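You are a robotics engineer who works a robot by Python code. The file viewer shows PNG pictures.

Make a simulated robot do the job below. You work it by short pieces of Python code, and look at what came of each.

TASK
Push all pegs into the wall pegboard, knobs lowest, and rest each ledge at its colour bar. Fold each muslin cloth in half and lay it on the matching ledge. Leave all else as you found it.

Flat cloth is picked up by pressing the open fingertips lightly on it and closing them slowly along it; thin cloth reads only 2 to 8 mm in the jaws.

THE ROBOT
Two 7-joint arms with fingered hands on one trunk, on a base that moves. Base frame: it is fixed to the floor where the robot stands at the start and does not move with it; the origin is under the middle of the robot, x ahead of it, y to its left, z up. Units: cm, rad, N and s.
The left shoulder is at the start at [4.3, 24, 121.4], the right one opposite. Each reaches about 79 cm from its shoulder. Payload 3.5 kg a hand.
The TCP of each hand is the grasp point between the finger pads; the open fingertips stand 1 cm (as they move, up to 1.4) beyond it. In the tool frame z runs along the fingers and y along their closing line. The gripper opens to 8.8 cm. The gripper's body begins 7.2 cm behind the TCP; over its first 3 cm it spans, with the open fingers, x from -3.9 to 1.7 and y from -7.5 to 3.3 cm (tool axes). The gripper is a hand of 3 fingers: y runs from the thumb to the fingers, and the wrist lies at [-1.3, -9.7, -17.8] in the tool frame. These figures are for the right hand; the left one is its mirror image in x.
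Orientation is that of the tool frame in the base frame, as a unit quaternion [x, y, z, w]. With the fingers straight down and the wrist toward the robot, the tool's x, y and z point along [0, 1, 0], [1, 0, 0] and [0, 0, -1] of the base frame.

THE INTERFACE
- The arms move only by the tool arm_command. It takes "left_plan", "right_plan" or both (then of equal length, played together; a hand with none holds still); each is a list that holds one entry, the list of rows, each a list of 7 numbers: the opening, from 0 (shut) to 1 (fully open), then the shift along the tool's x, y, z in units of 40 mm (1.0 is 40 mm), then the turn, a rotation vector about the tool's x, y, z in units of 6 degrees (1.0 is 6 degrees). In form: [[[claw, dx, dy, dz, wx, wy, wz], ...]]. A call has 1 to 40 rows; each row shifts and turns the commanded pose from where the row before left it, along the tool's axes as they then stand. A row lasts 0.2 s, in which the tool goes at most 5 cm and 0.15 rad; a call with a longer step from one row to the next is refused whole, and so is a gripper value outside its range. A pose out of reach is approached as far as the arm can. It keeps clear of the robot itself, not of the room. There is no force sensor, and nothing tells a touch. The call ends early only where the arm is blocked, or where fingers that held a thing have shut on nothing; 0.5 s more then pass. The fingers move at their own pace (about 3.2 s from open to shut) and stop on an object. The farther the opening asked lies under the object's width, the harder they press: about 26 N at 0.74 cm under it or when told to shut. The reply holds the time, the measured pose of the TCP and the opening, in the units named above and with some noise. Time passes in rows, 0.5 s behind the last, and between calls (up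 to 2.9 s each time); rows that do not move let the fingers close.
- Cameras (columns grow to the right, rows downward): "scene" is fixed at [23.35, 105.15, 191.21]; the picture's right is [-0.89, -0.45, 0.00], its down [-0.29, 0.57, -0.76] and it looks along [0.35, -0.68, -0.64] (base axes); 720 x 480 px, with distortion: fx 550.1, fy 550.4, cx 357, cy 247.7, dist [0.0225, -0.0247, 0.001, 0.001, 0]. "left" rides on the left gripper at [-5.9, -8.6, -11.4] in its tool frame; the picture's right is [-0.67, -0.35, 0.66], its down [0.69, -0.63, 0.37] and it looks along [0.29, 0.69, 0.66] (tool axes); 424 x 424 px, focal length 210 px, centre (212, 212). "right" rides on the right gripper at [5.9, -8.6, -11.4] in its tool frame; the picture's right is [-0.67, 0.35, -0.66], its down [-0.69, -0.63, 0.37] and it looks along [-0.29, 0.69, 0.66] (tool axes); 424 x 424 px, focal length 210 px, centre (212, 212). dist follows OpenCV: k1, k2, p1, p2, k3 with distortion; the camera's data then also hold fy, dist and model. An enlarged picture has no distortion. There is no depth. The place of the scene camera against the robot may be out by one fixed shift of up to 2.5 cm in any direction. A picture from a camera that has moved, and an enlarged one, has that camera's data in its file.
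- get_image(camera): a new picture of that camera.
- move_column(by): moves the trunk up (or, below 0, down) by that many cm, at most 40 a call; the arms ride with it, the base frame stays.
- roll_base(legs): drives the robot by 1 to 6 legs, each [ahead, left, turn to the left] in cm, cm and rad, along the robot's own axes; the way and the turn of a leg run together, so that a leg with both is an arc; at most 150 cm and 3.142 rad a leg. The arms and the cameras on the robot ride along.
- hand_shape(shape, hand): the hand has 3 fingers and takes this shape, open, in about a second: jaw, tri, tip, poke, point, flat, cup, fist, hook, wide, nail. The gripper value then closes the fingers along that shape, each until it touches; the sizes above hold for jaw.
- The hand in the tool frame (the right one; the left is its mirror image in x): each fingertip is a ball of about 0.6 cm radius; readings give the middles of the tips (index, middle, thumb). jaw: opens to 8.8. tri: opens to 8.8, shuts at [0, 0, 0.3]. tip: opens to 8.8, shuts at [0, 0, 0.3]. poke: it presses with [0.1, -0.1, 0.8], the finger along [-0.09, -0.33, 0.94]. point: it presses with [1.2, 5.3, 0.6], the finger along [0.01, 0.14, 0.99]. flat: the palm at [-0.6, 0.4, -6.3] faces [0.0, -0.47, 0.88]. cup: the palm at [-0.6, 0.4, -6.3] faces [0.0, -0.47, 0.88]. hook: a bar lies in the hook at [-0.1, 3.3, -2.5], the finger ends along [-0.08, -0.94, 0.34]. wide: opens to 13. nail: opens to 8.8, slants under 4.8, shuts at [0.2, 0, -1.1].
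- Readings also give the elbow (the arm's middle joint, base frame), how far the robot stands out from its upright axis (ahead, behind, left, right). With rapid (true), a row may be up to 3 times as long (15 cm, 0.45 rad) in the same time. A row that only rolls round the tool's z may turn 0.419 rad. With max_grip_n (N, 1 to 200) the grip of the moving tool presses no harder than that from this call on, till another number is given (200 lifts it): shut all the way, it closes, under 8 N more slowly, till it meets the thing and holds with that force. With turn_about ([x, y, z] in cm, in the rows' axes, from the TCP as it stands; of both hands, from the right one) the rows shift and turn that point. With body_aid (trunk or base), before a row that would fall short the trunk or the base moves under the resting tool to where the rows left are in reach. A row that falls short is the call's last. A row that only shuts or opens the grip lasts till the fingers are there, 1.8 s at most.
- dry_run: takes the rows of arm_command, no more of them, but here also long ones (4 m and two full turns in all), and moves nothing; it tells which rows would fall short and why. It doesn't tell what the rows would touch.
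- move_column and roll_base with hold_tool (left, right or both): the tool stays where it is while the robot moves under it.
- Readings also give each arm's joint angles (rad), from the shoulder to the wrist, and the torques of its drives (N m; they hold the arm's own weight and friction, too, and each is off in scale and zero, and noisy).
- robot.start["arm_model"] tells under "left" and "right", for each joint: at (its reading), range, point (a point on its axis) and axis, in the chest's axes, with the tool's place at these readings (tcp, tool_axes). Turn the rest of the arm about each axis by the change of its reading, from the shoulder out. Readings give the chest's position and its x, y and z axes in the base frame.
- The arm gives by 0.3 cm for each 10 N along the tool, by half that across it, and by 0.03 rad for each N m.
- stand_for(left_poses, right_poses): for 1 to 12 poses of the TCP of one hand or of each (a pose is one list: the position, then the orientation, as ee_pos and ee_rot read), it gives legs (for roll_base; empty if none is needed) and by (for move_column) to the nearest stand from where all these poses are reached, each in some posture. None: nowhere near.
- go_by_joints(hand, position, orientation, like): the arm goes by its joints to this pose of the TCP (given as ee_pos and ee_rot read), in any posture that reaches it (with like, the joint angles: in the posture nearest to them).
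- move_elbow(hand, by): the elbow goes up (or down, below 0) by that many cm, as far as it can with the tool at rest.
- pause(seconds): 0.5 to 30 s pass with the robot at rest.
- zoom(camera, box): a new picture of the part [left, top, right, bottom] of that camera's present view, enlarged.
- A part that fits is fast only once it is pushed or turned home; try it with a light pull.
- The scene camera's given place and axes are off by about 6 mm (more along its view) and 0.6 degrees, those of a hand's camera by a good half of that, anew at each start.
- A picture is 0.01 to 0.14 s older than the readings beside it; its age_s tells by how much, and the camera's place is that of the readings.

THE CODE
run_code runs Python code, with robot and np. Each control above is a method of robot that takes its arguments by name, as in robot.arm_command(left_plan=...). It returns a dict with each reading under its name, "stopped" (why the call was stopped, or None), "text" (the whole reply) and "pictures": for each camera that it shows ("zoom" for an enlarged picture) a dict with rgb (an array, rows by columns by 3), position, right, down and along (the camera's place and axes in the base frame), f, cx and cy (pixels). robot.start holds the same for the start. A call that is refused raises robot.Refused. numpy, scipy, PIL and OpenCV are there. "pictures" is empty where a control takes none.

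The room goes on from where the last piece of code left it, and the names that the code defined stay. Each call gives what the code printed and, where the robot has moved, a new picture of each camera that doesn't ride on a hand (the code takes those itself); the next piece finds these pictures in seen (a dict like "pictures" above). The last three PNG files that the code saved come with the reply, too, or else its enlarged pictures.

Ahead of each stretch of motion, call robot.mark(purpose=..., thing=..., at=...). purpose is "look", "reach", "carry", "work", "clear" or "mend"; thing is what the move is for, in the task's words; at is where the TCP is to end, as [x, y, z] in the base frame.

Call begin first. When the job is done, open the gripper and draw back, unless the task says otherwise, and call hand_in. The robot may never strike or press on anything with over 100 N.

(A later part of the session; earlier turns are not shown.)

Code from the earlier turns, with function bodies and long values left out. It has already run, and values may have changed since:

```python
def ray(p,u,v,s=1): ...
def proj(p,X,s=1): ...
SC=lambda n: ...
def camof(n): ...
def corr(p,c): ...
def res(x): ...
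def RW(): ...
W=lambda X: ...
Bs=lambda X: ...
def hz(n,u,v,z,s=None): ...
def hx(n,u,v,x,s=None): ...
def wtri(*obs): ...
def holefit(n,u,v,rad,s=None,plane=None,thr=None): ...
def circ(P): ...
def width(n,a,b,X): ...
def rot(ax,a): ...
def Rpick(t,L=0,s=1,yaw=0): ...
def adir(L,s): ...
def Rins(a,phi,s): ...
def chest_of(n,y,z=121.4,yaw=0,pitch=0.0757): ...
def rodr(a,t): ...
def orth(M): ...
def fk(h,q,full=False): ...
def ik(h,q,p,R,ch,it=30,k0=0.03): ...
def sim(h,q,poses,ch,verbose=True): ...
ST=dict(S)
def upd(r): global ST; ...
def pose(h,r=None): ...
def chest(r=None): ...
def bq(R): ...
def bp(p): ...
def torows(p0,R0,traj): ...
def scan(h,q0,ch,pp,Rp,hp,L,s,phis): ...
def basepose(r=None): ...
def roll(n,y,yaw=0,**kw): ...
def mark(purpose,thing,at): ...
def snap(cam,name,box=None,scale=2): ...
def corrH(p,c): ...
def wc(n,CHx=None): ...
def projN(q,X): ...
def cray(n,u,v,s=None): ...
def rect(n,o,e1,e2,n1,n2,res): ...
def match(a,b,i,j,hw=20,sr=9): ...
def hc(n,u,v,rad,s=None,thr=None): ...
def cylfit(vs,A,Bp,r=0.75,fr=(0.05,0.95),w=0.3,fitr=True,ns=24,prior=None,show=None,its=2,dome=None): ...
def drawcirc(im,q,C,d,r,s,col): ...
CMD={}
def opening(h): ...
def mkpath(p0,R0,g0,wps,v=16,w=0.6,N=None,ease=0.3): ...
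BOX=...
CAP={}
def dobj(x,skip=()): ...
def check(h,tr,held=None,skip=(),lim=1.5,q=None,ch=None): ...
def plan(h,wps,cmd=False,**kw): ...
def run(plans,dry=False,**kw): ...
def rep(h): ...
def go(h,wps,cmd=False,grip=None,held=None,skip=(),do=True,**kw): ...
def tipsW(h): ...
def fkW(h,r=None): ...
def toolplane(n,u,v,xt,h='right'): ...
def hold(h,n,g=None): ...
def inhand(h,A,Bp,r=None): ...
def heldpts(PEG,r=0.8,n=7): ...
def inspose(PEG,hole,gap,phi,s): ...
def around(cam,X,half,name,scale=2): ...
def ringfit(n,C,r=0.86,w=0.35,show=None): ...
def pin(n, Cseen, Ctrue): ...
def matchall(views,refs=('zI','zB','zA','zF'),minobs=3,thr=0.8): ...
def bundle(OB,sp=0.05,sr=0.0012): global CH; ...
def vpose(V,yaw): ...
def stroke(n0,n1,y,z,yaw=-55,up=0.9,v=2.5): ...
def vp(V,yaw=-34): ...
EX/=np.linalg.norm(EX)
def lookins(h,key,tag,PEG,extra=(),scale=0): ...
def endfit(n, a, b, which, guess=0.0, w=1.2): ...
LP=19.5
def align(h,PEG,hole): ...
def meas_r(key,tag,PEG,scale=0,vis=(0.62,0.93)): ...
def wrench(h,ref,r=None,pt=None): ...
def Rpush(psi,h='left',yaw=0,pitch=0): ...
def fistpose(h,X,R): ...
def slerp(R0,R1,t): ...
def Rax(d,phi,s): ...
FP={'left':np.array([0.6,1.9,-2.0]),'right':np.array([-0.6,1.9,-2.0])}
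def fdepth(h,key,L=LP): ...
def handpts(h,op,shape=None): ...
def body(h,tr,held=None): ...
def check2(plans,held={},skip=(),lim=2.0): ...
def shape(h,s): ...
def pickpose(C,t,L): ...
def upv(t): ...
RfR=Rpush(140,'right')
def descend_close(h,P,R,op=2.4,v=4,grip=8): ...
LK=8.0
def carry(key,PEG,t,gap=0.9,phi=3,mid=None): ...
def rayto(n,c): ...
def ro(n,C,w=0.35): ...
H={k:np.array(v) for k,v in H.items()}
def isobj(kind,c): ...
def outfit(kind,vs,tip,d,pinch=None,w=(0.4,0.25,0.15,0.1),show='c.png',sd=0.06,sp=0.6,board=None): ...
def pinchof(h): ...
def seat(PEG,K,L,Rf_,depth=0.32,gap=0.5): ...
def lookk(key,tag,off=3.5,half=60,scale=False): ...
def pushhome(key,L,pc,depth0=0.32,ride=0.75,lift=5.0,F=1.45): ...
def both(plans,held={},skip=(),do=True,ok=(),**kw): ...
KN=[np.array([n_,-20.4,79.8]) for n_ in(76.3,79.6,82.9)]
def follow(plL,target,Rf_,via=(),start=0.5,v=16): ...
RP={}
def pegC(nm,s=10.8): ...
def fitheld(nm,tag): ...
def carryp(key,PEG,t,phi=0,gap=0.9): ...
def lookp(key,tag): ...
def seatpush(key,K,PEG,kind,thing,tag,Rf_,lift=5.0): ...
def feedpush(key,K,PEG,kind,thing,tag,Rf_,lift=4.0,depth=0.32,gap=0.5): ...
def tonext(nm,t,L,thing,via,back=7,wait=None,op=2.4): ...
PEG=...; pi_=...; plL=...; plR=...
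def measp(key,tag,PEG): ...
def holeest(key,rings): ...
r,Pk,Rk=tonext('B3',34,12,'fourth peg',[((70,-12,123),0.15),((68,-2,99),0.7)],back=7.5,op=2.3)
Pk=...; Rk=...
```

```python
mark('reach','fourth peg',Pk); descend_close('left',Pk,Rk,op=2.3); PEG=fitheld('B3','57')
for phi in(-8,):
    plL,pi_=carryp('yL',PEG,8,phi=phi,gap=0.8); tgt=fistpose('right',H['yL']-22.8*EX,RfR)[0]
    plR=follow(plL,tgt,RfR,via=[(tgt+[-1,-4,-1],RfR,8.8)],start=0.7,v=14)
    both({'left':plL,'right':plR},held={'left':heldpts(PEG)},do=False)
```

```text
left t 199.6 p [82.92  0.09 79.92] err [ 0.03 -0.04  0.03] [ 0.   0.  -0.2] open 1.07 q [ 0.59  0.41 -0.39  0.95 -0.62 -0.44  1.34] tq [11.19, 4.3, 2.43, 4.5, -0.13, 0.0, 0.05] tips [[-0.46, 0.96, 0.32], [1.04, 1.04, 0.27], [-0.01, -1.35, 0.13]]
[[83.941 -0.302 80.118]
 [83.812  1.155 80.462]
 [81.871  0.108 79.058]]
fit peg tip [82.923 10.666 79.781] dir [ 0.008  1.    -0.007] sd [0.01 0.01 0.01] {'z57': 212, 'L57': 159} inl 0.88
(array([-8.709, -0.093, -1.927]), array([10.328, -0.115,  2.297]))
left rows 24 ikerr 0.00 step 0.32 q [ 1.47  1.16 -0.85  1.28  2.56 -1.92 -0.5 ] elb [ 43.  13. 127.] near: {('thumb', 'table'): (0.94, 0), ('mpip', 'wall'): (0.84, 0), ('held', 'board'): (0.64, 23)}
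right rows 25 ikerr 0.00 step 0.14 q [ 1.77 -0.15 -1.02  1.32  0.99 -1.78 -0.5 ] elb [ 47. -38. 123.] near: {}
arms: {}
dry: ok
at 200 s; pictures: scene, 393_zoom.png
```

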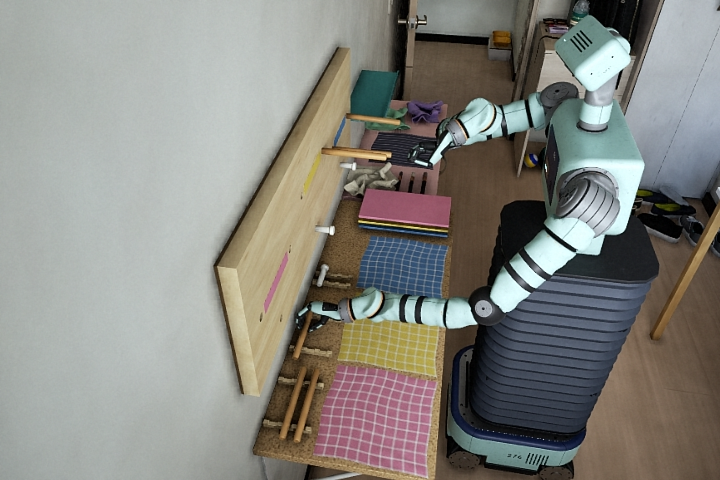

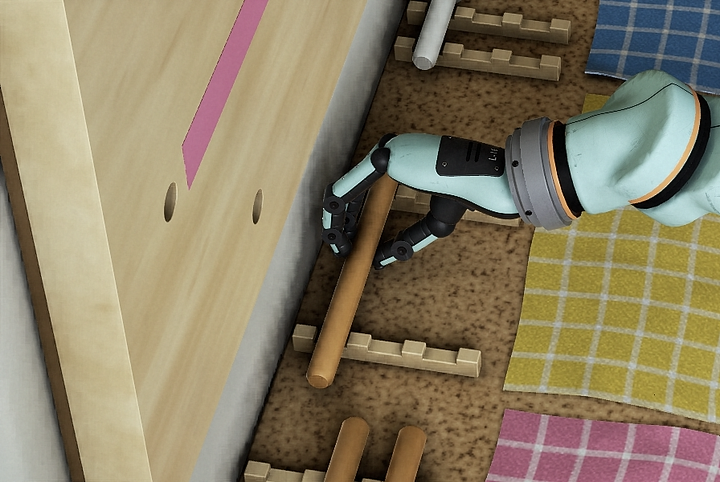

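```python
def insertp(key,PEG,thing,tag,plL,plR,pi_,Rf_):
    mark('carry',thing,pi_)
    r=both({'left':plL,'right':plR},held={'left':heldpts(PEG)})
    if not r: return
    P2,rg=measp(key,tag+'a',PEG); K=holeest(key,rg); print(K)
    ph,Rh=align('left',P2,K); mark('work',thing,ph)
    run({'left':plan('left',[(ph-0.25*EX,Rh,0,1.2)],w=0.1)})
    P2,_=measp(key,tag+'b',P2); p,R=pose('left'); o=p+R@P2[1]-K; pc=None
    if np.linalg.norm(o[1:])<0.35 and o[0]<-0.03: pc=feedpush(key,K,P2,'peg',thing,tag+'c',Rf_)
    return P2,K,pc
PEG2,K,pc=insertp('yL',PEG,'fourth peg','58',plL,plR,pi_,RfR)
```

```text
left rows 24 ikerr 0.00 step 0.32 q [ 1.47  1.16 -0.85  1.28  2.56 -1.92 -0.5 ] elb [ 43.  13. 127.] near: {('thumb', 'table'): (0.94, 0), ('mpip', 'wall'): (0.84, 0), ('held', 'board'): (0.64, 23)}
right rows 25 ikerr 0.00 step 0.14 q [ 1.77 -0.15 -1.02  1.32  0.99 -1.78 -0.5 ] elb [ 47. -38. 123.] near: {}
arms: {}
dry: ok
left t 205.7 p [ 70.55  -3.16 119.95] err [-0.25  0.05 -0.07] [-0.1  0.  -0. ] open 1.04 q [ 1.49  1.18 -0.87  1.31  2.57 -1.9  -0.5 ] tq [12.47, 4.78, 5.7, 0.22, 0.15, 0.25, 0.03] tips [[-0.46, 0.96, 0.32], [0.99, 1.1, 0.29], [-0.02, -1.29, 0.13]]
right t 205.7 p [ 61.39  -4.87 121.02] err [-0.   -0.15 -0.08] [-0.2  0.2 -0.3] open 0.0 q [ 1.89 -0.08 -1.13  1.35  1.11 -1.73 -0.41] tq [11.34, 4.9, 5.22, -0.24, -0.39, -0.28, 0.09] tips [[0.48, -0.43, -4.87], [-0.78, -0.45, -4.75], [1.55, 1.47, -1.59]]
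fit peg tip [ 81.137  -2.89  119.517] dir [ 0.999  0.014 -0.046] sd [0.01 0.01 0.01] {'z58a': 310, 'L58a': 105, 'R58a': 153, 'L58a_f': 180} inl 0.70
offset [-1.053  0.22  -0.513] (array([-8.584, -0.057, -2.378]), array([10.232, -0.224,  2.741]))
ring z58a [ 82.19   -3.09  120.032] r 0.849 50 43
ring L58a [ 82.19   -3.018 119.985] r 0.848 58 59
ring R58a [ 82.19   -3.103 120.036] r 0.846 31 32
[ 82.19   -3.08  120.021]
left t 207.0 p [ 71.35  -3.12 120.  ] err [0.   0.05 0.04] [-0.  -0.1  0.4] open 1.04 q [ 1.48  1.18 -0.85  1.31  2.53 -1.86 -0.55] tq [13.36, 4.05, 5.22, -0.16, 0.24, 0.14, 0.02] tips [[-0.46, 0.96, 0.32], [0.99, 1.1, 0.29], [-0.02, -1.29, 0.13]]
fit peg tip [ 81.904  -2.863 120.069] dir [1.    0.006 0.002] sd [0.01 0.01 0.01] {'z58b': 295, 'L58b': 132, 'R58b': 137, 'L58b_f': 189} inl 0.85
offset [-0.286  0.247  0.039] (array([-8.629, -0.112, -2.364]), array([10.188, -0.302,  2.748]))
ring z58b [ 82.19   -3.167 119.987] r 0.877 50 47
ring L58b [ 82.19   -3.013 119.983] r 0.855 42 42
ring R58b [ 82.19   -3.103 120.039] r 0.856 34 35
left rows 4 ikerr 0.00 step 0.02 q [ 1.47  1.13 -0.82  1.26  2.51 -1.9  -0.55] elb [ 44.  13. 127.] near: {('held', 'board'): (-0.48, 3)}
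right rows 6 ikerr 0.00 step 0.03 q [ 1.92 -0.05 -1.18  1.25  1.1  -1.56 -0.5 ] elb [ 48. -39. 127.] near: {}
arms: {('held', 'mpip'): (0.6, 5), ('held', 'ipip'): (0.7, 5), ('held', 'thumb'): (1.0, 5), ('held', 'thip'): (1.5, 5), ('held', 'dip'): (2.0, 5)}
dry: ok
left t 208.7 p [ 71.94  -3.42 119.97] err [-0.01 -0.    0.06] [-0.  -0.1  0.5] open 1.07 q [ 1.48  1.15 -0.85  1.28  2.52 -1.86 -0.56] tq [13.67, 3.79, 5.21, -0.03, 0.21, 0.18, 0.0] tips [[-0.46, 0.96, 0.32], [0.99, 1.1, 0.29], [-0.02, -1.29, 0.13]]
right t 208.7 p [ 64.5   -4.81 121.08] err [-0.01  0.03  0.02] [0.2 0.1 0.1] open 0.0 q [ 2.02 -0.02 -1.31  1.26  1.18 -1.47 -0.44] tq [11.21, 6.17, 5.02, -1.5, -0.36, -0.21, 0.0] tips [[0.48, -0.43, -4.87], [-0.78, -0.45, -4.75], [1.55, 1.47, -1.59]]
fit peg tip [ 82.497  -2.869 120.179] dir [0.999 0.036 0.011] sd [0.01 0.01 0.01] {'z58c': 269, 'L58c': 124, 'R58c': 94, 'L58c_f': 165} inl 0.79
offset [0.307 0.211 0.158] F [ 0.5 -0.2 -0. ] fist [-0.514  0.444  0.052] (array([-8.608,  0.182, -2.374]), array([10.216, -0.604,  2.656]))
at 209 s; pictures: scene
```

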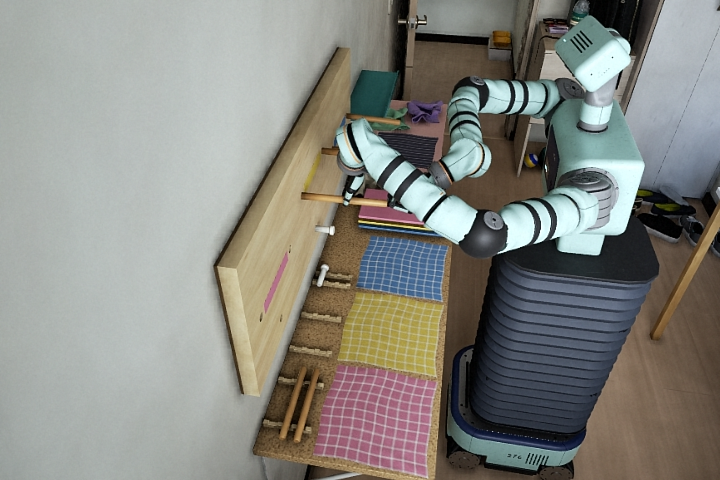

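```python
print(PEG2,K,pc)
print(pose('left'),pose('right'),basepose())
```

```text
(array([-8.629, -0.112, -2.364]), array([10.188, -0.302,  2.748])) [ 82.19   -3.08  120.021] [ 65.01   -4.843 121.061]
(array([ 71.94 ,  -3.416, 119.97 ]), array([[ 0.965, -0.003,  0.264],
       [-0.039, -0.99 ,  0.132],
       [ 0.261, -0.138, -0.956]])) (array([ 64.501,  -4.807, 121.08 ]), array([[ 0.   , -0.003,  1.   ],
       [-0.764,  0.646,  0.002],
       [-0.646, -0.764, -0.002]])) (np.float64(16.489311537333208), np.float64(-31.507350015905335), np.float64(0.006110173877111824))
at 209 s; pictures: none, as the robot has not moved
```

View /workdir/runs/start0/c.png

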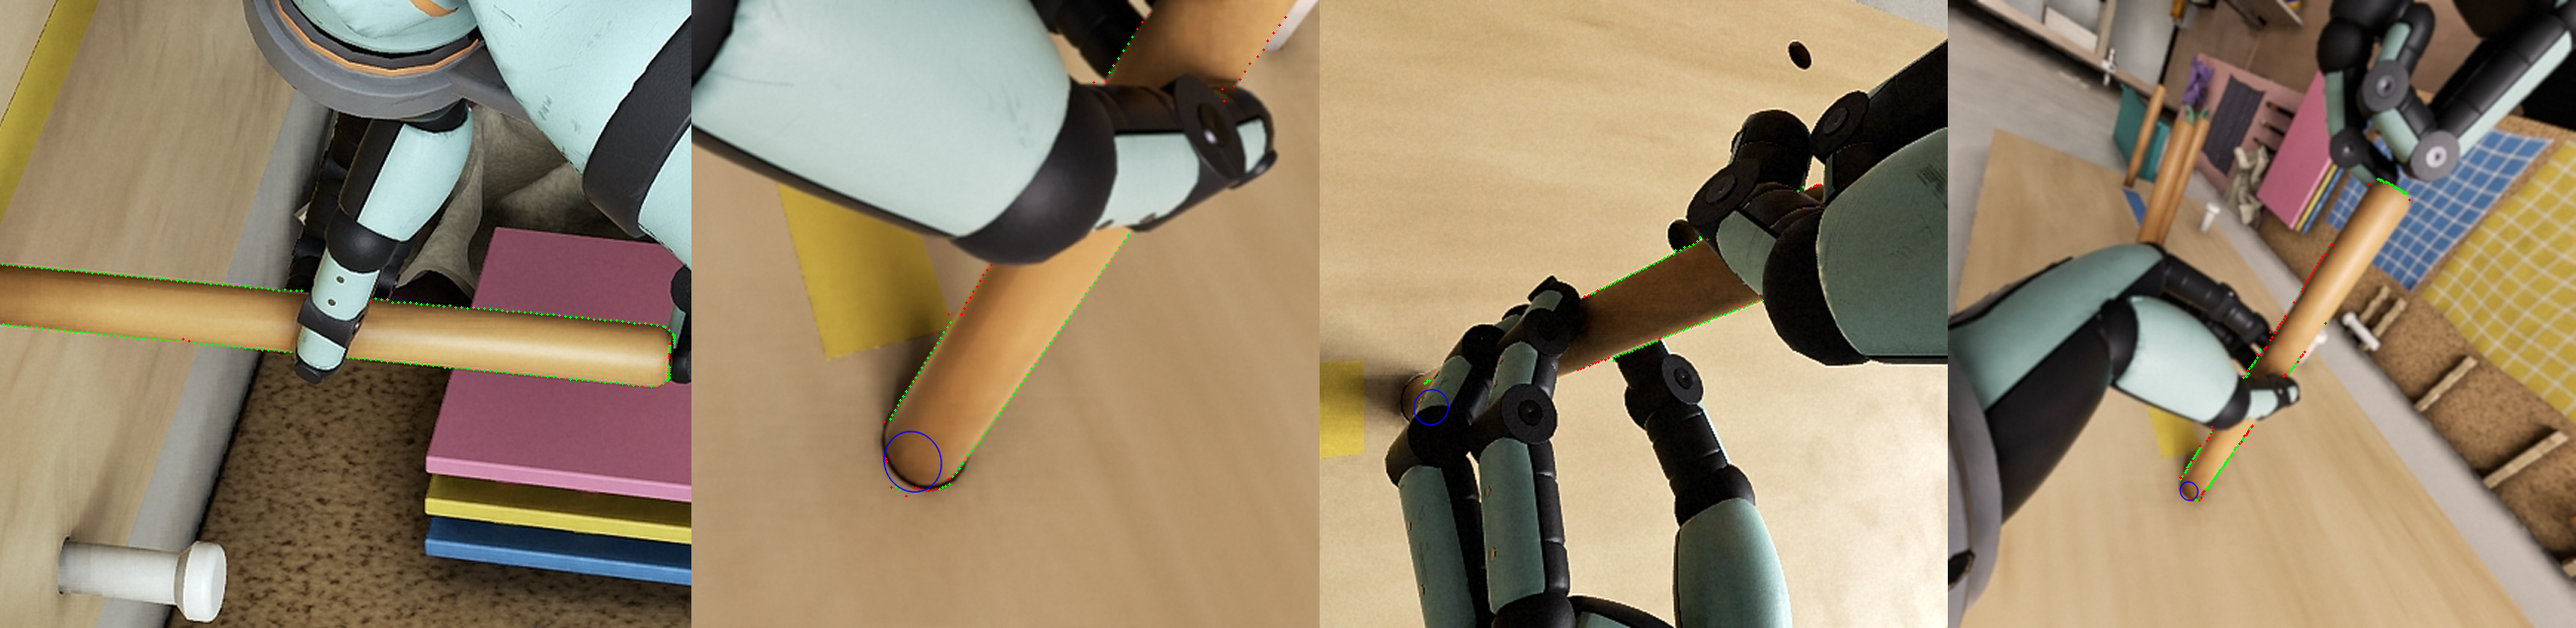

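```python
p0,R0_=CMD['left']
mark('work','peg',p0+[0,0.22,0.03]); ref=dict(ST)
run({'left':(p0,R0_,[(p0+[0,0.22,0.03],R0_,0.)])})
vs=lookp('yL','b3d'); p,R=pose('left')
PEG2=(np.array([-8.608,0.182,-2.374]),np.array([10.216,-0.604,2.656]))
tip,d=outfit('peg',vs,p+R@PEG2[1],R@(PEG2[1]-PEG2[0]),pinchof('left'),board=K[0],w=(0.35,0.2,0.1),sp=0.15,sd=0.02); o=tip-K; pr,Rr_=pose('right'); fo=pr+Rr_@FP['right']-(tip-LP*d)
print('offset',o,d,'F',wrench('left',ref)[0],'fist',fo,inhand('left',tip-LP*d,tip))
if o[0]>0.14 and np.linalg.norm(o[1:])<0.3 and np.linalg.norm(fo[1:])<0.3:
    mark('work','peg',pc+2.9*EX); r=pushhome('yL',LP,pc,lift=4)
    if r: CAP['yL']=(H['yL']-16.3*EX,H['yL'],0.8)
```

```text
left t 209.4 p [ 71.95  -3.22 119.99] err [-0.   -0.02  0.05] [-0.  -0.1  0.4] open 1.04 q [ 1.48  1.16 -0.85  1.28  2.52 -1.87 -0.56] tq [13.18, 4.59, 5.17, 0.16, 0.03, 0.21, -0.06] tips [[-0.46, 0.96, 0.32], [0.99, 1.1, 0.29], [-0.02, -1.29, 0.13]]
fit peg tip [ 82.547  -2.871 120.197] dir [1.    0.016 0.01 ] sd [0.01 0.02 0.02] {'zb3d': 266, 'Lb3d': 104, 'Rb3d': 89, 'Lb3d_f': 180} inl 0.77
offset [0.357 0.209 0.176] [1.    0.016 0.01 ] F [1.  0.4 0. ] fist [-0.561  0.053  0.03 ] (array([-8.58 ,  0.001, -2.353]), array([10.265, -0.411,  2.641]))
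left rows 15 ikerr 0.00 step 0.04 q [ 1.55  1.06 -0.76  1.11  2.55 -2.07 -0.48] elb [ 45.  11. 128.] near: {}
right rows 19 ikerr 0.00 step 0.02 q [ 2.02 -0.03 -1.36  1.07  1.17 -1.27 -0.61] elb [ 47. -38. 130.] near: {}
arms: {}
dry: ok
left t 215.4 p [ 72.75  -3.26 124.01] err [ 0.05 -0.06  0.07] [-0.1 -0.3  0.4] open 2.89 q [ 1.6   1.08 -0.88  1.09  2.57 -1.99 -0.54] tq [13.96, 3.71, 4.39, 0.2, 0.13, 0.14, -0.06] tips [[-0.56, 2.06, 0.3], [0.93, 2.14, 0.23], [-0.08, -2.13, 0.17]]
right t 215.4 p [ 67.97  -4.53 121.19] err [-1.37  0.33  0.13] [0.3 0.1 1.2] open 0.0 q [ 2.01 -0.03 -1.34  1.11  1.16 -1.29 -0.6 ] tq [9.39, 16.9, 1.29, -8.72, -2.36, -2.03, -0.01] tips [[0.48, -0.43, -4.87], [-0.88, -0.59, -4.83], [1.55, 1.47, -1.59]]
F [21.4 -1.3  0.9] depth 3.25
at 215 s; pictures: scene
```

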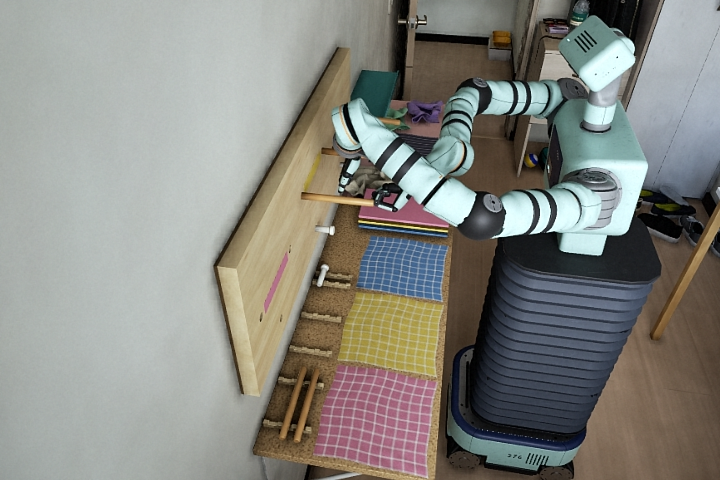

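```python
print(pose('left'),pose('right'),basepose(),ST['t'])
```

```text
(array([ 72.752,  -3.255, 124.01 ]), array([[ 0.964, -0.003,  0.267],
       [-0.04 , -0.991,  0.131],
       [ 0.264, -0.137, -0.955]])) (array([ 67.974,  -4.527, 121.19 ]), array([[ 0.015, -0.015,  1.   ],
       [-0.763,  0.647,  0.021],
       [-0.647, -0.763, -0.001]])) (np.float64(16.489311537333208), np.float64(-31.507350015905335), np.float64(0.006110173877111824)) 215.4
at 215 s; pictures: none, as the robot has not moved
```

```python
C=KN[2]
for t,L in[(32,18),(34,18)]:
    Pk,Rk=pickpose(C,t,L); pl0,Rl0=pose('left'); pr,Rr_=CMD['right']
    via=[((70.5,2.5,125),0.05),((66.5,6.5,116),0.35),((67,1,102),0.7),((72,-14,92),0.95)]
    plL=plan('left',[(p,slerp(Rl0,Rk,f),2.3) for p,f in via]+[(Pk+upv(t)*6,Rk,2.3),(Pk+upv(t)*2.5,Rk,2.3,6)])
    plR=plan('right',[(pr-5*EX,Rr_,8.8,7),((58,-20,118),Rr_,8.8,12)],cmd=True)
    both({'left':plL,'right':plR},do=False)
    check('left',[(Pk,Rk,2.3/8.8)],q=ik('left',np.array(ST['left_joint angles']),Pk,Rk,chest())[0])
```

```text
left rows 26 ikerr 0.00 step 0.43 q [ 0.88  0.16 -0.94  0.84 -0.28 -1.12  1.71] elb [ 43.  -8. 102.] near: {}
right rows 13 ikerr 0.00 step 0.13 q [ 1.96  0.42 -1.43  2.08  1.23 -1.73  0.02] elb [ 50. -51. 133.] near: {('ipip', 'yL'): (-0.38, 0), ('mpip', 'yL'): (-1.04, 0), ('dip', 'yL'): (0.84, 0)}
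arms: {}
dry: ok
left rows 1 ikerr 0.00 step 0.01 q [ 0.89 -0.   -0.66  0.53 -0.68 -0.88  1.71] elb [ 43. -13. 102.] near: {('thip', 'table'): (0.79, 0), ('thumb', 'table'): (0.25, 0), ('ipip', 'wall'): (1.19, 0), ('idip', 'wall'): (0.84, 0), ('mpip', 'wall'): (0.33, 0), ('idx', 'wall'): (0.9, 0), ('mid', 'wall'): (1.13, 0)}
left rows 26 ikerr 0.00 step 0.45 q [ 0.85  0.14 -0.9   0.83 -0.37 -1.1   1.74] elb [ 42.  -8. 101.] near: {}
right rows 13 ikerr 0.00 step 0.13 q [ 1.96  0.42 -1.43  2.08  1.23 -1.73  0.02] elb [ 50. -51. 133.] near: {('ipip', 'yL'): (-0.38, 0), ('mpip', 'yL'): (-1.04, 0), ('dip', 'yL'): (0.84, 0)}
arms: {}
dry: ok
left rows 1 ikerr 0.00 step 0.01 q [ 0.88 -0.02 -0.61  0.51 -0.8  -0.87  1.77] elb [ 42. -13. 102.] near: {('thip', 'table'): (0.69, 0), ('thumb', 'table'): (0.19, 0), ('ipip', 'wall'): (1.33, 0), ('idip', 'wall'): (0.92, 0), ('mpip', 'wall'): (0.49, 0), ('idx', 'wall'): (0.92, 0), ('mid', 'wall'): (1.16, 0)}
at 215 s; pictures: scene
```

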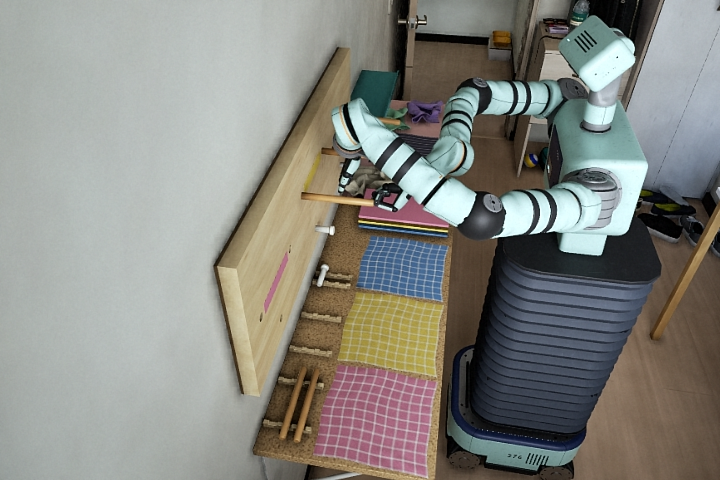

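```python
t,L=33,18
Pk,Rk=pickpose(C,t,L)
plL=plan('left',[(p,slerp(Rl0,Rk,f),2.3) for p,f in via]+[(Pk+upv(t)*6,Rk,2.3),(Pk+upv(t)*2.5,Rk,2.3,6)])
mark('reach','knob',Pk+upv(t)*2.5)
r=both({'left':plL,'right':plR})
around('scene',C,30,'zk3',0); around('left',C,70,'Lk3',0)
tip,d=outfit('knob',['zk3','Lk3'],np.array([82.9,-16.15,79.8]),np.array([0,1.,0]))
print(tipsW('left'))
```

```text
left rows 26 ikerr 0.00 step 0.44 q [ 0.87  0.15 -0.92  0.84 -0.33 -1.11  1.73] elb [ 43.  -8. 101.] near: {}
right rows 13 ikerr 0.00 step 0.13 q [ 1.96  0.42 -1.43  2.08  1.23 -1.73  0.02] elb [ 50. -51. 133.] near: {('ipip', 'yL'): (-0.38, 0), ('mpip', 'yL'): (-1.04, 0), ('dip', 'yL'): (0.84, 0)}
arms: {}
dry: ok
left t 221.2 p [ 81.76 -20.52  81.74] err [ 0.3  -0.08 -0.28] [ 0.3  0.  -0.2] open 2.41 q [ 0.86  0.18 -0.94  0.88 -0.31 -1.13  1.73] tq [12.42, 1.05, 2.75, 3.81, -0.4, -0.21, -0.04] tips [[-0.44, 1.7, 0.35], [0.85, 1.69, 0.3], [0.0, -1.82, 0.26]]
right t 221.2 p [ 58.06 -20.05 117.93] err [ 0.06 -0.05 -0.07] [ 0.3 -0.2  0.3] open 0.0 q [ 2.    0.42 -1.46  2.1   1.24 -1.73  0.06] tq [10.29, 5.06, 4.62, -1.09, -0.46, -0.32, 0.08] tips [[0.48, -0.43, -4.87], [-0.81, -0.59, -4.77], [1.55, 1.47, -1.59]]
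fit knob tip [ 82.896 -16.064  79.807] dir [-0.001  1.    -0.002] sd [0.01 0.01 0.02] {'zk3': 155, 'Lk3': 76} inl 0.89
[[ 83.439 -20.841  82.27 ]
 [ 83.193 -19.631  82.645]
 [ 80.367 -20.43   80.543]]
at 221 s; pictures: scene, c.png
```

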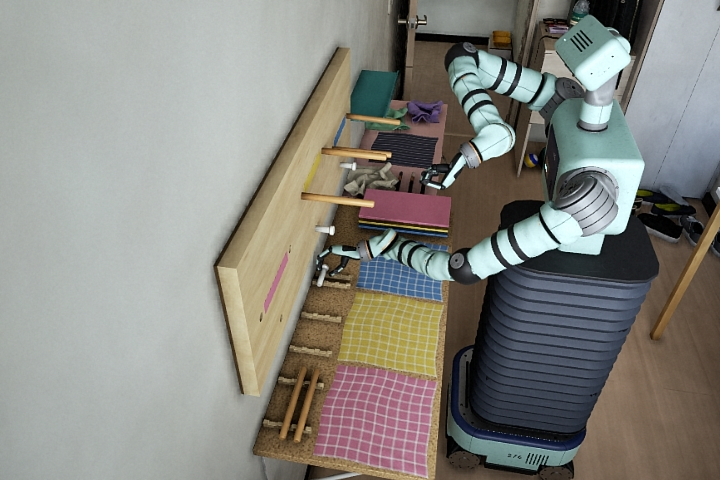

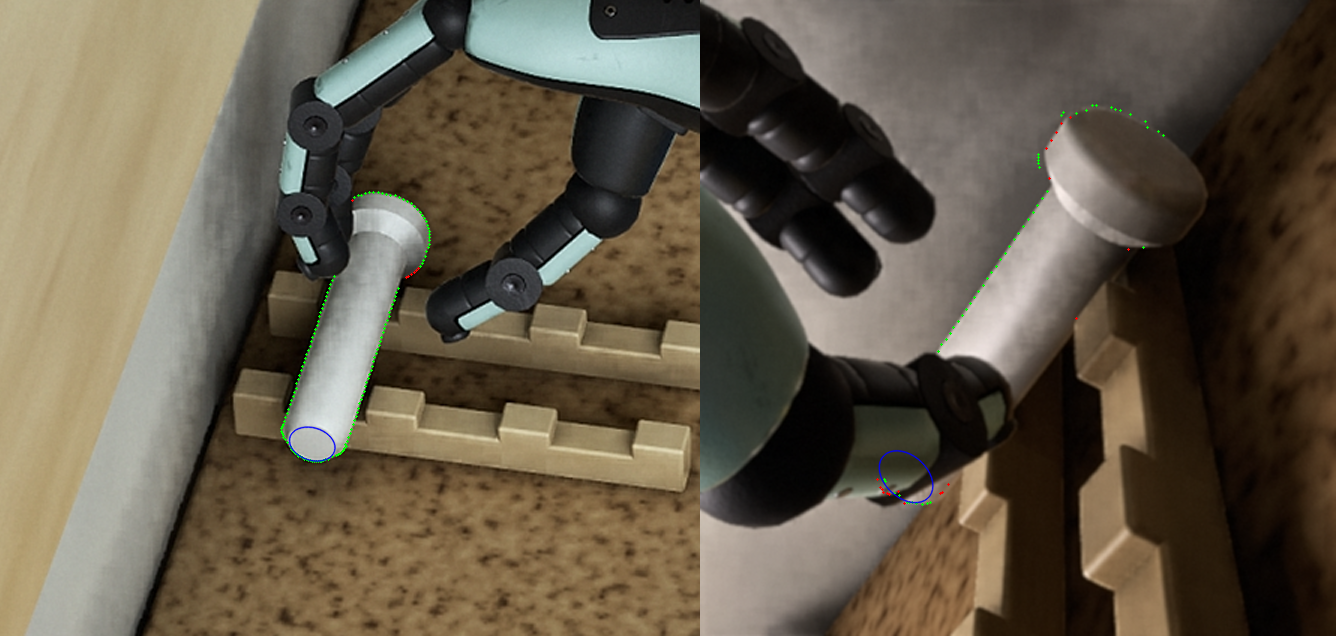

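```python
print(robot.pause(seconds=0.5)['t'] if False else '', ST['t'])
C=np.array([82.9,-20.35,79.8]); Pk,Rk=pickpose(C,33,18)
mark('reach','knob',Pk)
r=run({'left':plan('left',[(Pk,Rk,2.3,3.5)])})
e=pose('left')[0]-Pk; print(e, chest()[0], tipsW('left'))
if np.linalg.norm(e)<0.2:
    run({'left':(Pk,Rk,[(Pk,Rk,0.)]*2)})
    around('scene',C,30,'zk3b',0); around('left',C,70,'Lk3b',0)
    tip,d=outfit('knob',['zk3b','Lk3b'],np.array([82.9,-16.06,79.8]),np.array([0,1.,0]),pinchof('left'))
    KNOB=inhand('left',tip-LK*d,tip); print(KNOB)
```

```text
221.2
left t 222.7 p [ 82.79 -20.45  79.9 ] err [-0.04 -0.05 -0.02] [-0.3 -0.  -0.2] open 2.41 q [ 0.91  0.11 -0.98  0.67 -0.38 -1.03  1.83] tq [12.65, 0.21, 2.15, 2.69, -0.17, -0.11, -0.06] tips [[-0.44, 1.7, 0.35], [0.85, 1.69, 0.3], [0.0, -1.82, 0.26]]
[-0.037 -0.052 -0.02 ] [ 15.843 -31.227 121.49 ] [[ 84.465 -20.762  80.435]
 [ 84.218 -19.548  80.797]
 [ 81.394 -20.368  78.701]]
left t 224.3 p [ 82.81 -20.43  79.85] err [-0.01 -0.04 -0.07] [-0.3 -0.  -0.2] open 1.15 q [ 0.91  0.11 -0.98  0.67 -0.38 -1.03  1.83] tq [12.81, 0.76, 2.29, 3.19, -0.38, -0.22, -0.01] tips [[-0.53, 0.99, 0.3], [0.9, 1.12, 0.23], [0.01, -1.27, 0.23]]
fit knob tip [ 82.867 -16.065  79.792] dir [ 0.022  1.    -0.011] sd [0.01 0.01 0.02] {'zk3b': 144, 'Lk3b': 61} inl 0.88
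(array([-3.43 , -0.08 , -1.186]), array([4.14 , 0.014, 1.398]))
at 224 s; pictures: scene, c.png
```

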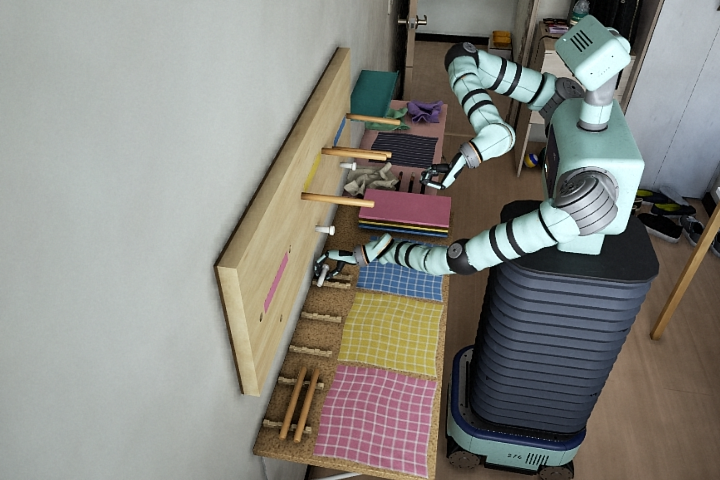

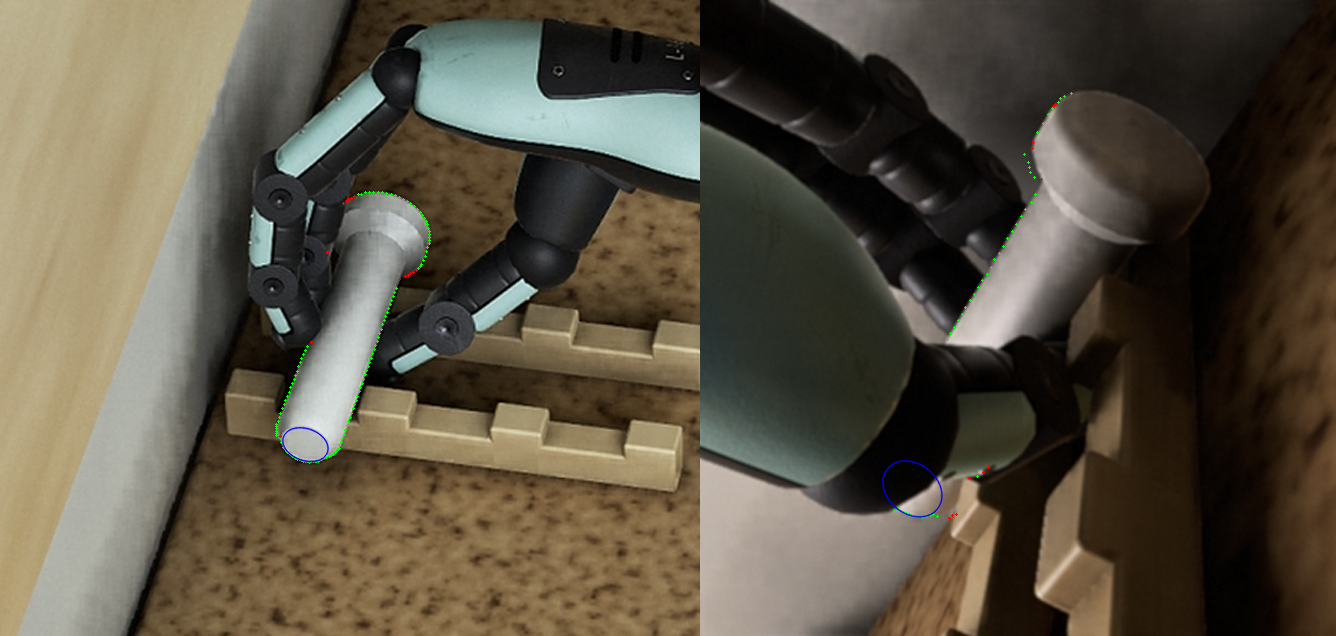

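```python
pi_,Ri=inspose(KNOB,H['kL'],0.9,3,1); p0,R0_=pose('left')
Pm=np.array([68,-15,93.]); Rm_=slerp(R0_,Ri,0.35)
pl=plan('left',[(p0+upv(33)*2.5+[0,0,0.5],R0_,0,7),((75,-19,88.5),slerp(R0_,Ri,0.12),0),(Pm,Rm_,0)])
q=check('left',pl[2],heldpts(KNOB,1.0))
ch=chest()
for dy in range(0,36,4):
    check('left',[(Pm+[0,dy,0],Rm_,0)],heldpts(KNOB,1.0),q=q,ch=(ch[0]+[0,dy,0],ch[1]),lim=4)
pr,Rr_=pose('right')
for dy in range(0,36,8):
    check('right',[(pr+[0,dy,0],Rr_,1)],ch=(ch[0]+[0,dy,0],ch[1]),lim=4)
r=both({'left':pl},held={'left':heldpts(KNOB,1.0)},do=False)
```

```text
left rows 10 ikerr 0.00 step 0.25 q [ 0.64  0.89 -0.92  2.04  0.29 -1.15  1.1 ] elb [ 37.  13. 106.] near: {('thip', 'table'): (1.24, 0), ('thumb', 'table'): (0.77, 0), ('idip', 'wall'): (1.39, 0), ('mpip', 'wall'): (0.93, 0), ('idx', 'wall'): (1.47, 0), ('held', 'table'): (1.09, 0)}
left rows 1 ikerr 0.00 step 0.00 q [ 0.64  0.89 -0.92  2.04  0.29 -1.15  1.1 ] elb [ 37.  13. 106.] near: {}
left rows 1 ikerr 0.00 step 0.00 q [ 0.64  0.89 -0.92  2.04  0.29 -1.15  1.1 ] elb [ 37.  17. 106.] near: {}
left rows 1 ikerr 0.00 step 0.00 q [ 0.64  0.89 -0.92  2.04  0.29 -1.15  1.1 ] elb [ 37.  21. 106.] near: {}
left rows 1 ikerr 0.00 step 0.00 q [ 0.64  0.89 -0.92  2.04  0.29 -1.15  1.1 ] elb [ 37.  25. 106.] near: {}
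left rows 1 ikerr 0.00 step 0.00 q [ 0.64  0.89 -0.92  2.04  0.29 -1.15  1.1 ] elb [ 37.  29. 106.] near: {}
left rows 1 ikerr 0.00 step 0.00 q [ 0.64  0.89 -0.92  2.04  0.29 -1.15  1.1 ] elb [ 37.  33. 106.] near: {}
left rows 1 ikerr 0.00 step 0.00 q [ 0.64  0.89 -0.92  2.04  0.29 -1.15  1.1 ] elb [ 37.  37. 106.] near: {}
left rows 1 ikerr 0.00 step 0.00 q [ 0.64  0.89 -0.92  2.04  0.29 -1.15  1.1 ] elb [ 37.  41. 106.] near: {}
left rows 1 ikerr 0.00 step 0.00 q [ 0.64  0.89 -0.92  2.04  0.29 -1.15  1.1 ] elb [ 37.  45. 106.] near: {}
right rows 1 ikerr 0.00 step 0.01 q [ 2.    0.42 -1.46  2.09  1.23 -1.72  0.05] elb [ 50. -51. 134.] near: {}
right rows 1 ikerr 0.00 step 0.01 q [ 2.    0.42 -1.46  2.09  1.23 -1.72  0.05] elb [ 50. -43. 134.] near: {}
right rows 1 ikerr 0.00 step 0.01 q [ 2.    0.42 -1.46  2.09  1.23 -1.72  0.05] elb [ 50. -35. 134.] near: {}
right rows 1 ikerr 0.00 step 0.01 q [ 2.    0.42 -1.46  2.09  1.23 -1.72  0.05] elb [ 50. -27. 134.] near: {}
right rows 1 ikerr 0.00 step 0.01 q [ 2.    0.42 -1.46  2.09  1.23 -1.72  0.05] elb [ 50. -19. 134.] near: {}
left rows 10 ikerr 0.00 step 0.25 q [ 0.64  0.89 -0.92  2.04  0.29 -1.15  1.1 ] elb [ 37.  13. 106.] near: {('thumb', 'table'): (0.77, 0), ('mpip', 'wall'): (0.93, 0)}
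arms: {}
dry: ok
at 224 s; pictures: scene
```

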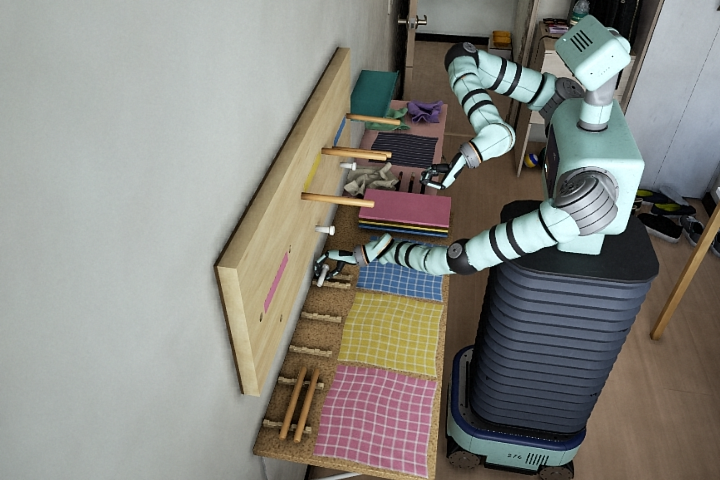

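```python
mark('carry','knob',pi_)
r=both({'left':pl},held={'left':heldpts(KNOB,1.0)})
if opening('left')>0.8:
    roll(17.0,-1.0)
    p0,R0_=pose('left'); print(p0,pose('right')[0])
    plL=plan('left',[(pi_-[5,0.5,2.5],slerp(R0_,Ri,0.75),0),(pi_-[1.6,0,0.2],Ri,0),(pi_,Ri,0,4)])
    tgt,_=fistpose('right',H['kL']-13.5*EX,RfR)
    plR=follow(plL,tgt,RfR,via=[((57,12,110),RfR,8.8)],start=0.4)
    both({'left':plL,'right':plR},held={'left':heldpts(KNOB,1.0)},do=False)
```

```text
left rows 10 ikerr 0.00 step 0.25 q [ 0.64  0.89 -0.92  2.04  0.29 -1.15  1.1 ] elb [ 37.  13. 106.] near: {('thumb', 'table'): (0.77, 0), ('mpip', 'wall'): (0.93, 0)}
arms: {}
dry: ok
left t 227.5 p [ 67.56 -14.88  93.32] err [-0.44  0.12  0.32] [-0.   0.1  0.4] open 1.11 q [ 0.65  0.91 -0.93  2.08  0.3  -1.18  1.13] tq [9.05, 4.94, 5.29, 3.35, -0.38, -0.04, -0.01] tips [[-0.53, 0.99, 0.3], [0.9, 1.12, 0.23], [0.01, -1.27, 0.23]]
roll None [17.051 -0.619  0.001] t 230.1
[68.324 15.313 93.29 ] [ 58.744  10.257 117.91 ]
left rows 13 ikerr 0.00 step 0.50 q [ 1.39  1.02 -1.29  1.28  2.44 -1.05 -1.07] elb [ 46.  41. 123.] near: {('held', 'board'): (0.01, 12)}
right rows 14 ikerr 0.00 step 0.18 q [ 1.77  0.12 -1.7   1.43  0.79 -1.21 -0.19] elb [ 51. -15. 124.] near: {}
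arms: {}
dry: ok
at 230 s; pictures: scene
```

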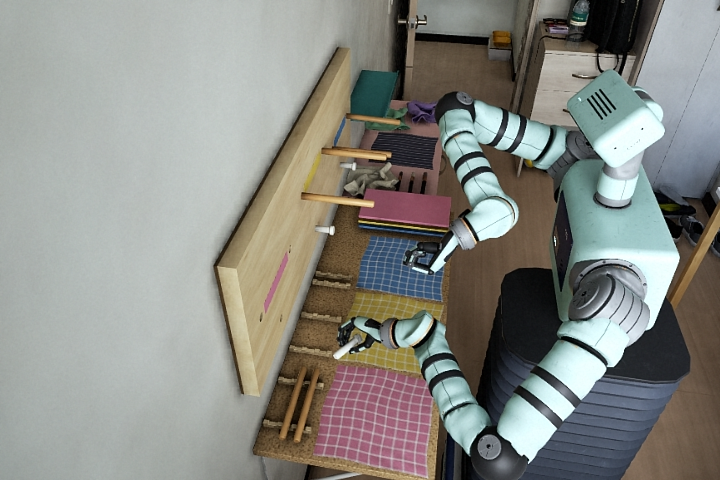

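```python
plL=plan('left',[(pi_-[5,0.5,2.5],slerp(R0_,Ri,0.75),0),(pi_-[1.6,0,0.2],Ri,0),(pi_,Ri,0,4)],w=0.5)
plR=follow(plL,tgt,RfR,via=[((61,13.5,109),RfR,8.8)],start=0.3)
r=both({'left':plL,'right':plR},held={'left':heldpts(KNOB,1.0)})
vs=lookk('kL','k3c'); p,R=pose('left')
tip,d=outfit('knob',vs[:2],p+R@KNOB[1],R@(KNOB[1]-KNOB[0]),pinchof('left'),w=(0.5,0.3,0.15,0.1),sd=0.04)
KNOB2=inhand('left',tip-LK*d,tip); print(tip-H['kL'],KNOB2)
rg=[ringfit(n,H['kL'],w=0.3) for n in vs]; print(rg)
```

```text
left rows 15 ikerr 0.00 step 0.41 q [ 1.38  1.02 -1.28  1.28  2.44 -1.05 -1.06] elb [ 46.  41. 123.] near: {('held', 'board'): (0.01, 14)}
right rows 15 ikerr 0.00 step 0.13 q [ 1.75  0.13 -1.68  1.43  0.78 -1.22 -0.21] elb [ 51. -15. 123.] near: {}
arms: {}
dry: ok
left t 233.6 p [ 76.95  18.27 103.12] err [-0.04 -0.11  0.06] [ 0.2 -0.2  0.2] open 1.26 q [ 1.4   1.04 -1.31  1.31  2.44 -1.02 -1.06] tq [13.97, 5.3, 5.91, -0.24, 0.21, 0.28, -0.04] tips [[-0.53, 0.99, 0.3], [0.9, 1.12, 0.23], [0.09, -1.21, 0.2]]
right t 233.6 p [ 70.73  16.7  104.14] err [-0.03 -0.07  0.  ] [ 0.3 -0.1 -0. ] open 0.0 q [ 1.75  0.13 -1.68  1.44  0.78 -1.23 -0.19] tq [13.46, 4.83, 4.81, -0.59, -0.41, -0.16, 0.03] tips [[0.48, -0.43, -4.87], [-0.81, -0.59, -4.77], [1.55, 1.47, -1.59]]
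fit knob tip [ 81.286  18.511 103.068] dir [ 0.998  0.041 -0.044] sd [0.02 0.03 0.03] {'zk3c': 51, 'Lk3c': 88} inl 0.80
[-0.974  0.101 -0.002] (array([-3.355,  0.043, -1.471]), array([ 4.088, -0.18 ,  1.455]))
ring zk3c [ 82.26   18.443 103.095] r 0.854 57 44
ring Lk3c [ 82.26   18.48  103.011] r 0.852 38 39
ring Rk3c [ 82.26   18.383 103.063] r 0.873 42 30
[(array([ 82.26 ,  18.443, 103.095]), np.float64(0.8540243105243542)), (array([ 82.26 ,  18.48 , 103.011]), np.float64(0.8523778263098495)), (array([ 82.26 ,  18.383, 103.063]), np.float64(0.8734731406814883))]
at 234 s; pictures: scene, c.png
```

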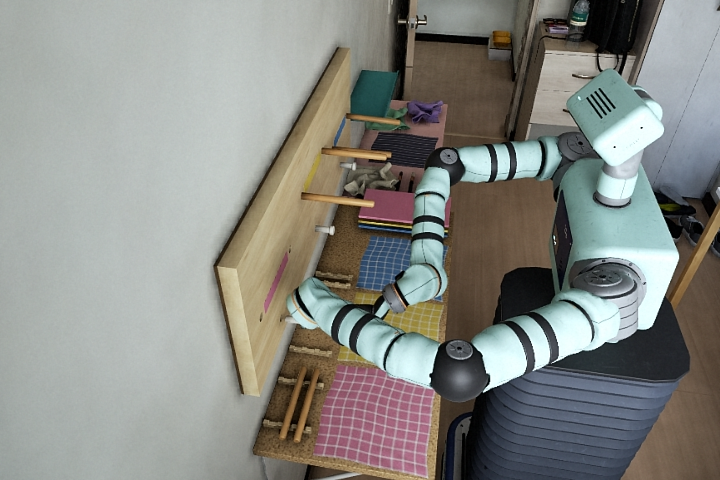

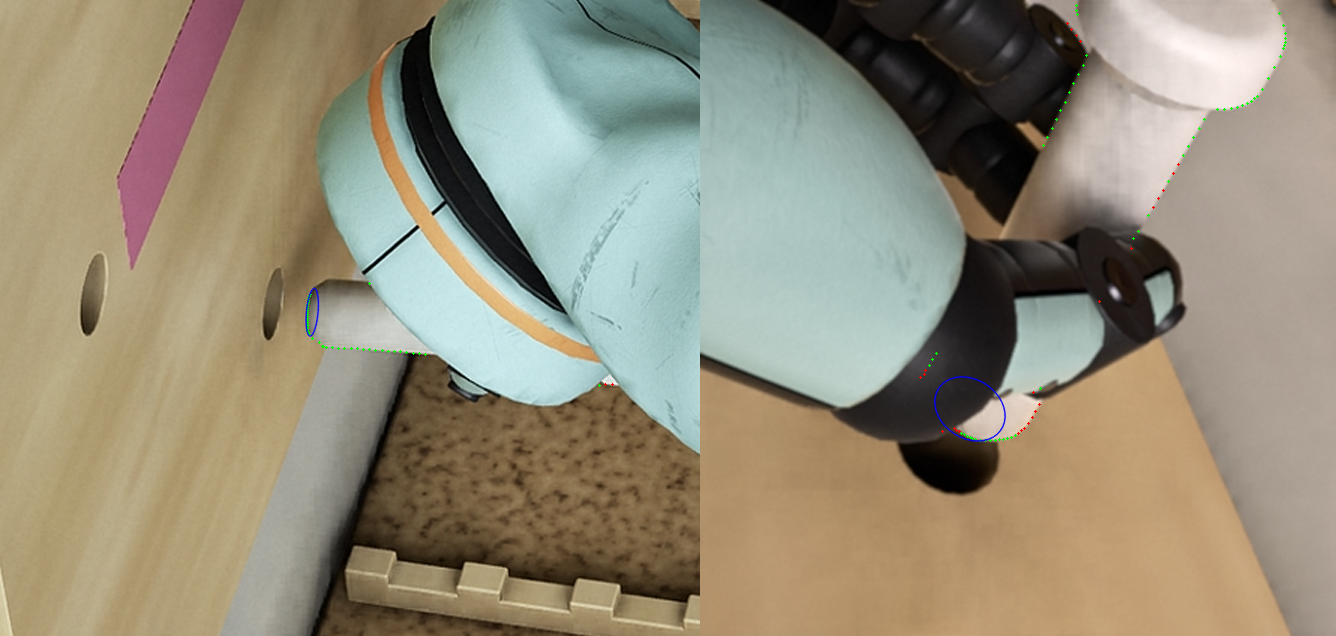

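```python
tip,d=outfit('knob',vs+['Lk3c_f'],tip,d,pinchof('left'),w=(0.3,0.15,0.1),sd=0.04)
KNOB2=inhand('left',tip-LK*d,tip); print(tip-H['kL'],KNOB2)
```

```text
fit knob tip [ 81.278  18.531 103.011] dir [ 0.998  0.038 -0.057] sd [0.01 0.01 0.01] {'zk3c': 58, 'Lk3c': 89, 'Rk3c': 65, 'Lk3c_f': 124} inl 0.81
[-0.982  0.121 -0.059] (array([-3.339,  0.   , -1.521]), array([ 4.063, -0.202,  1.506]))
at 234 s; pictures: none, as the robot has not moved
```

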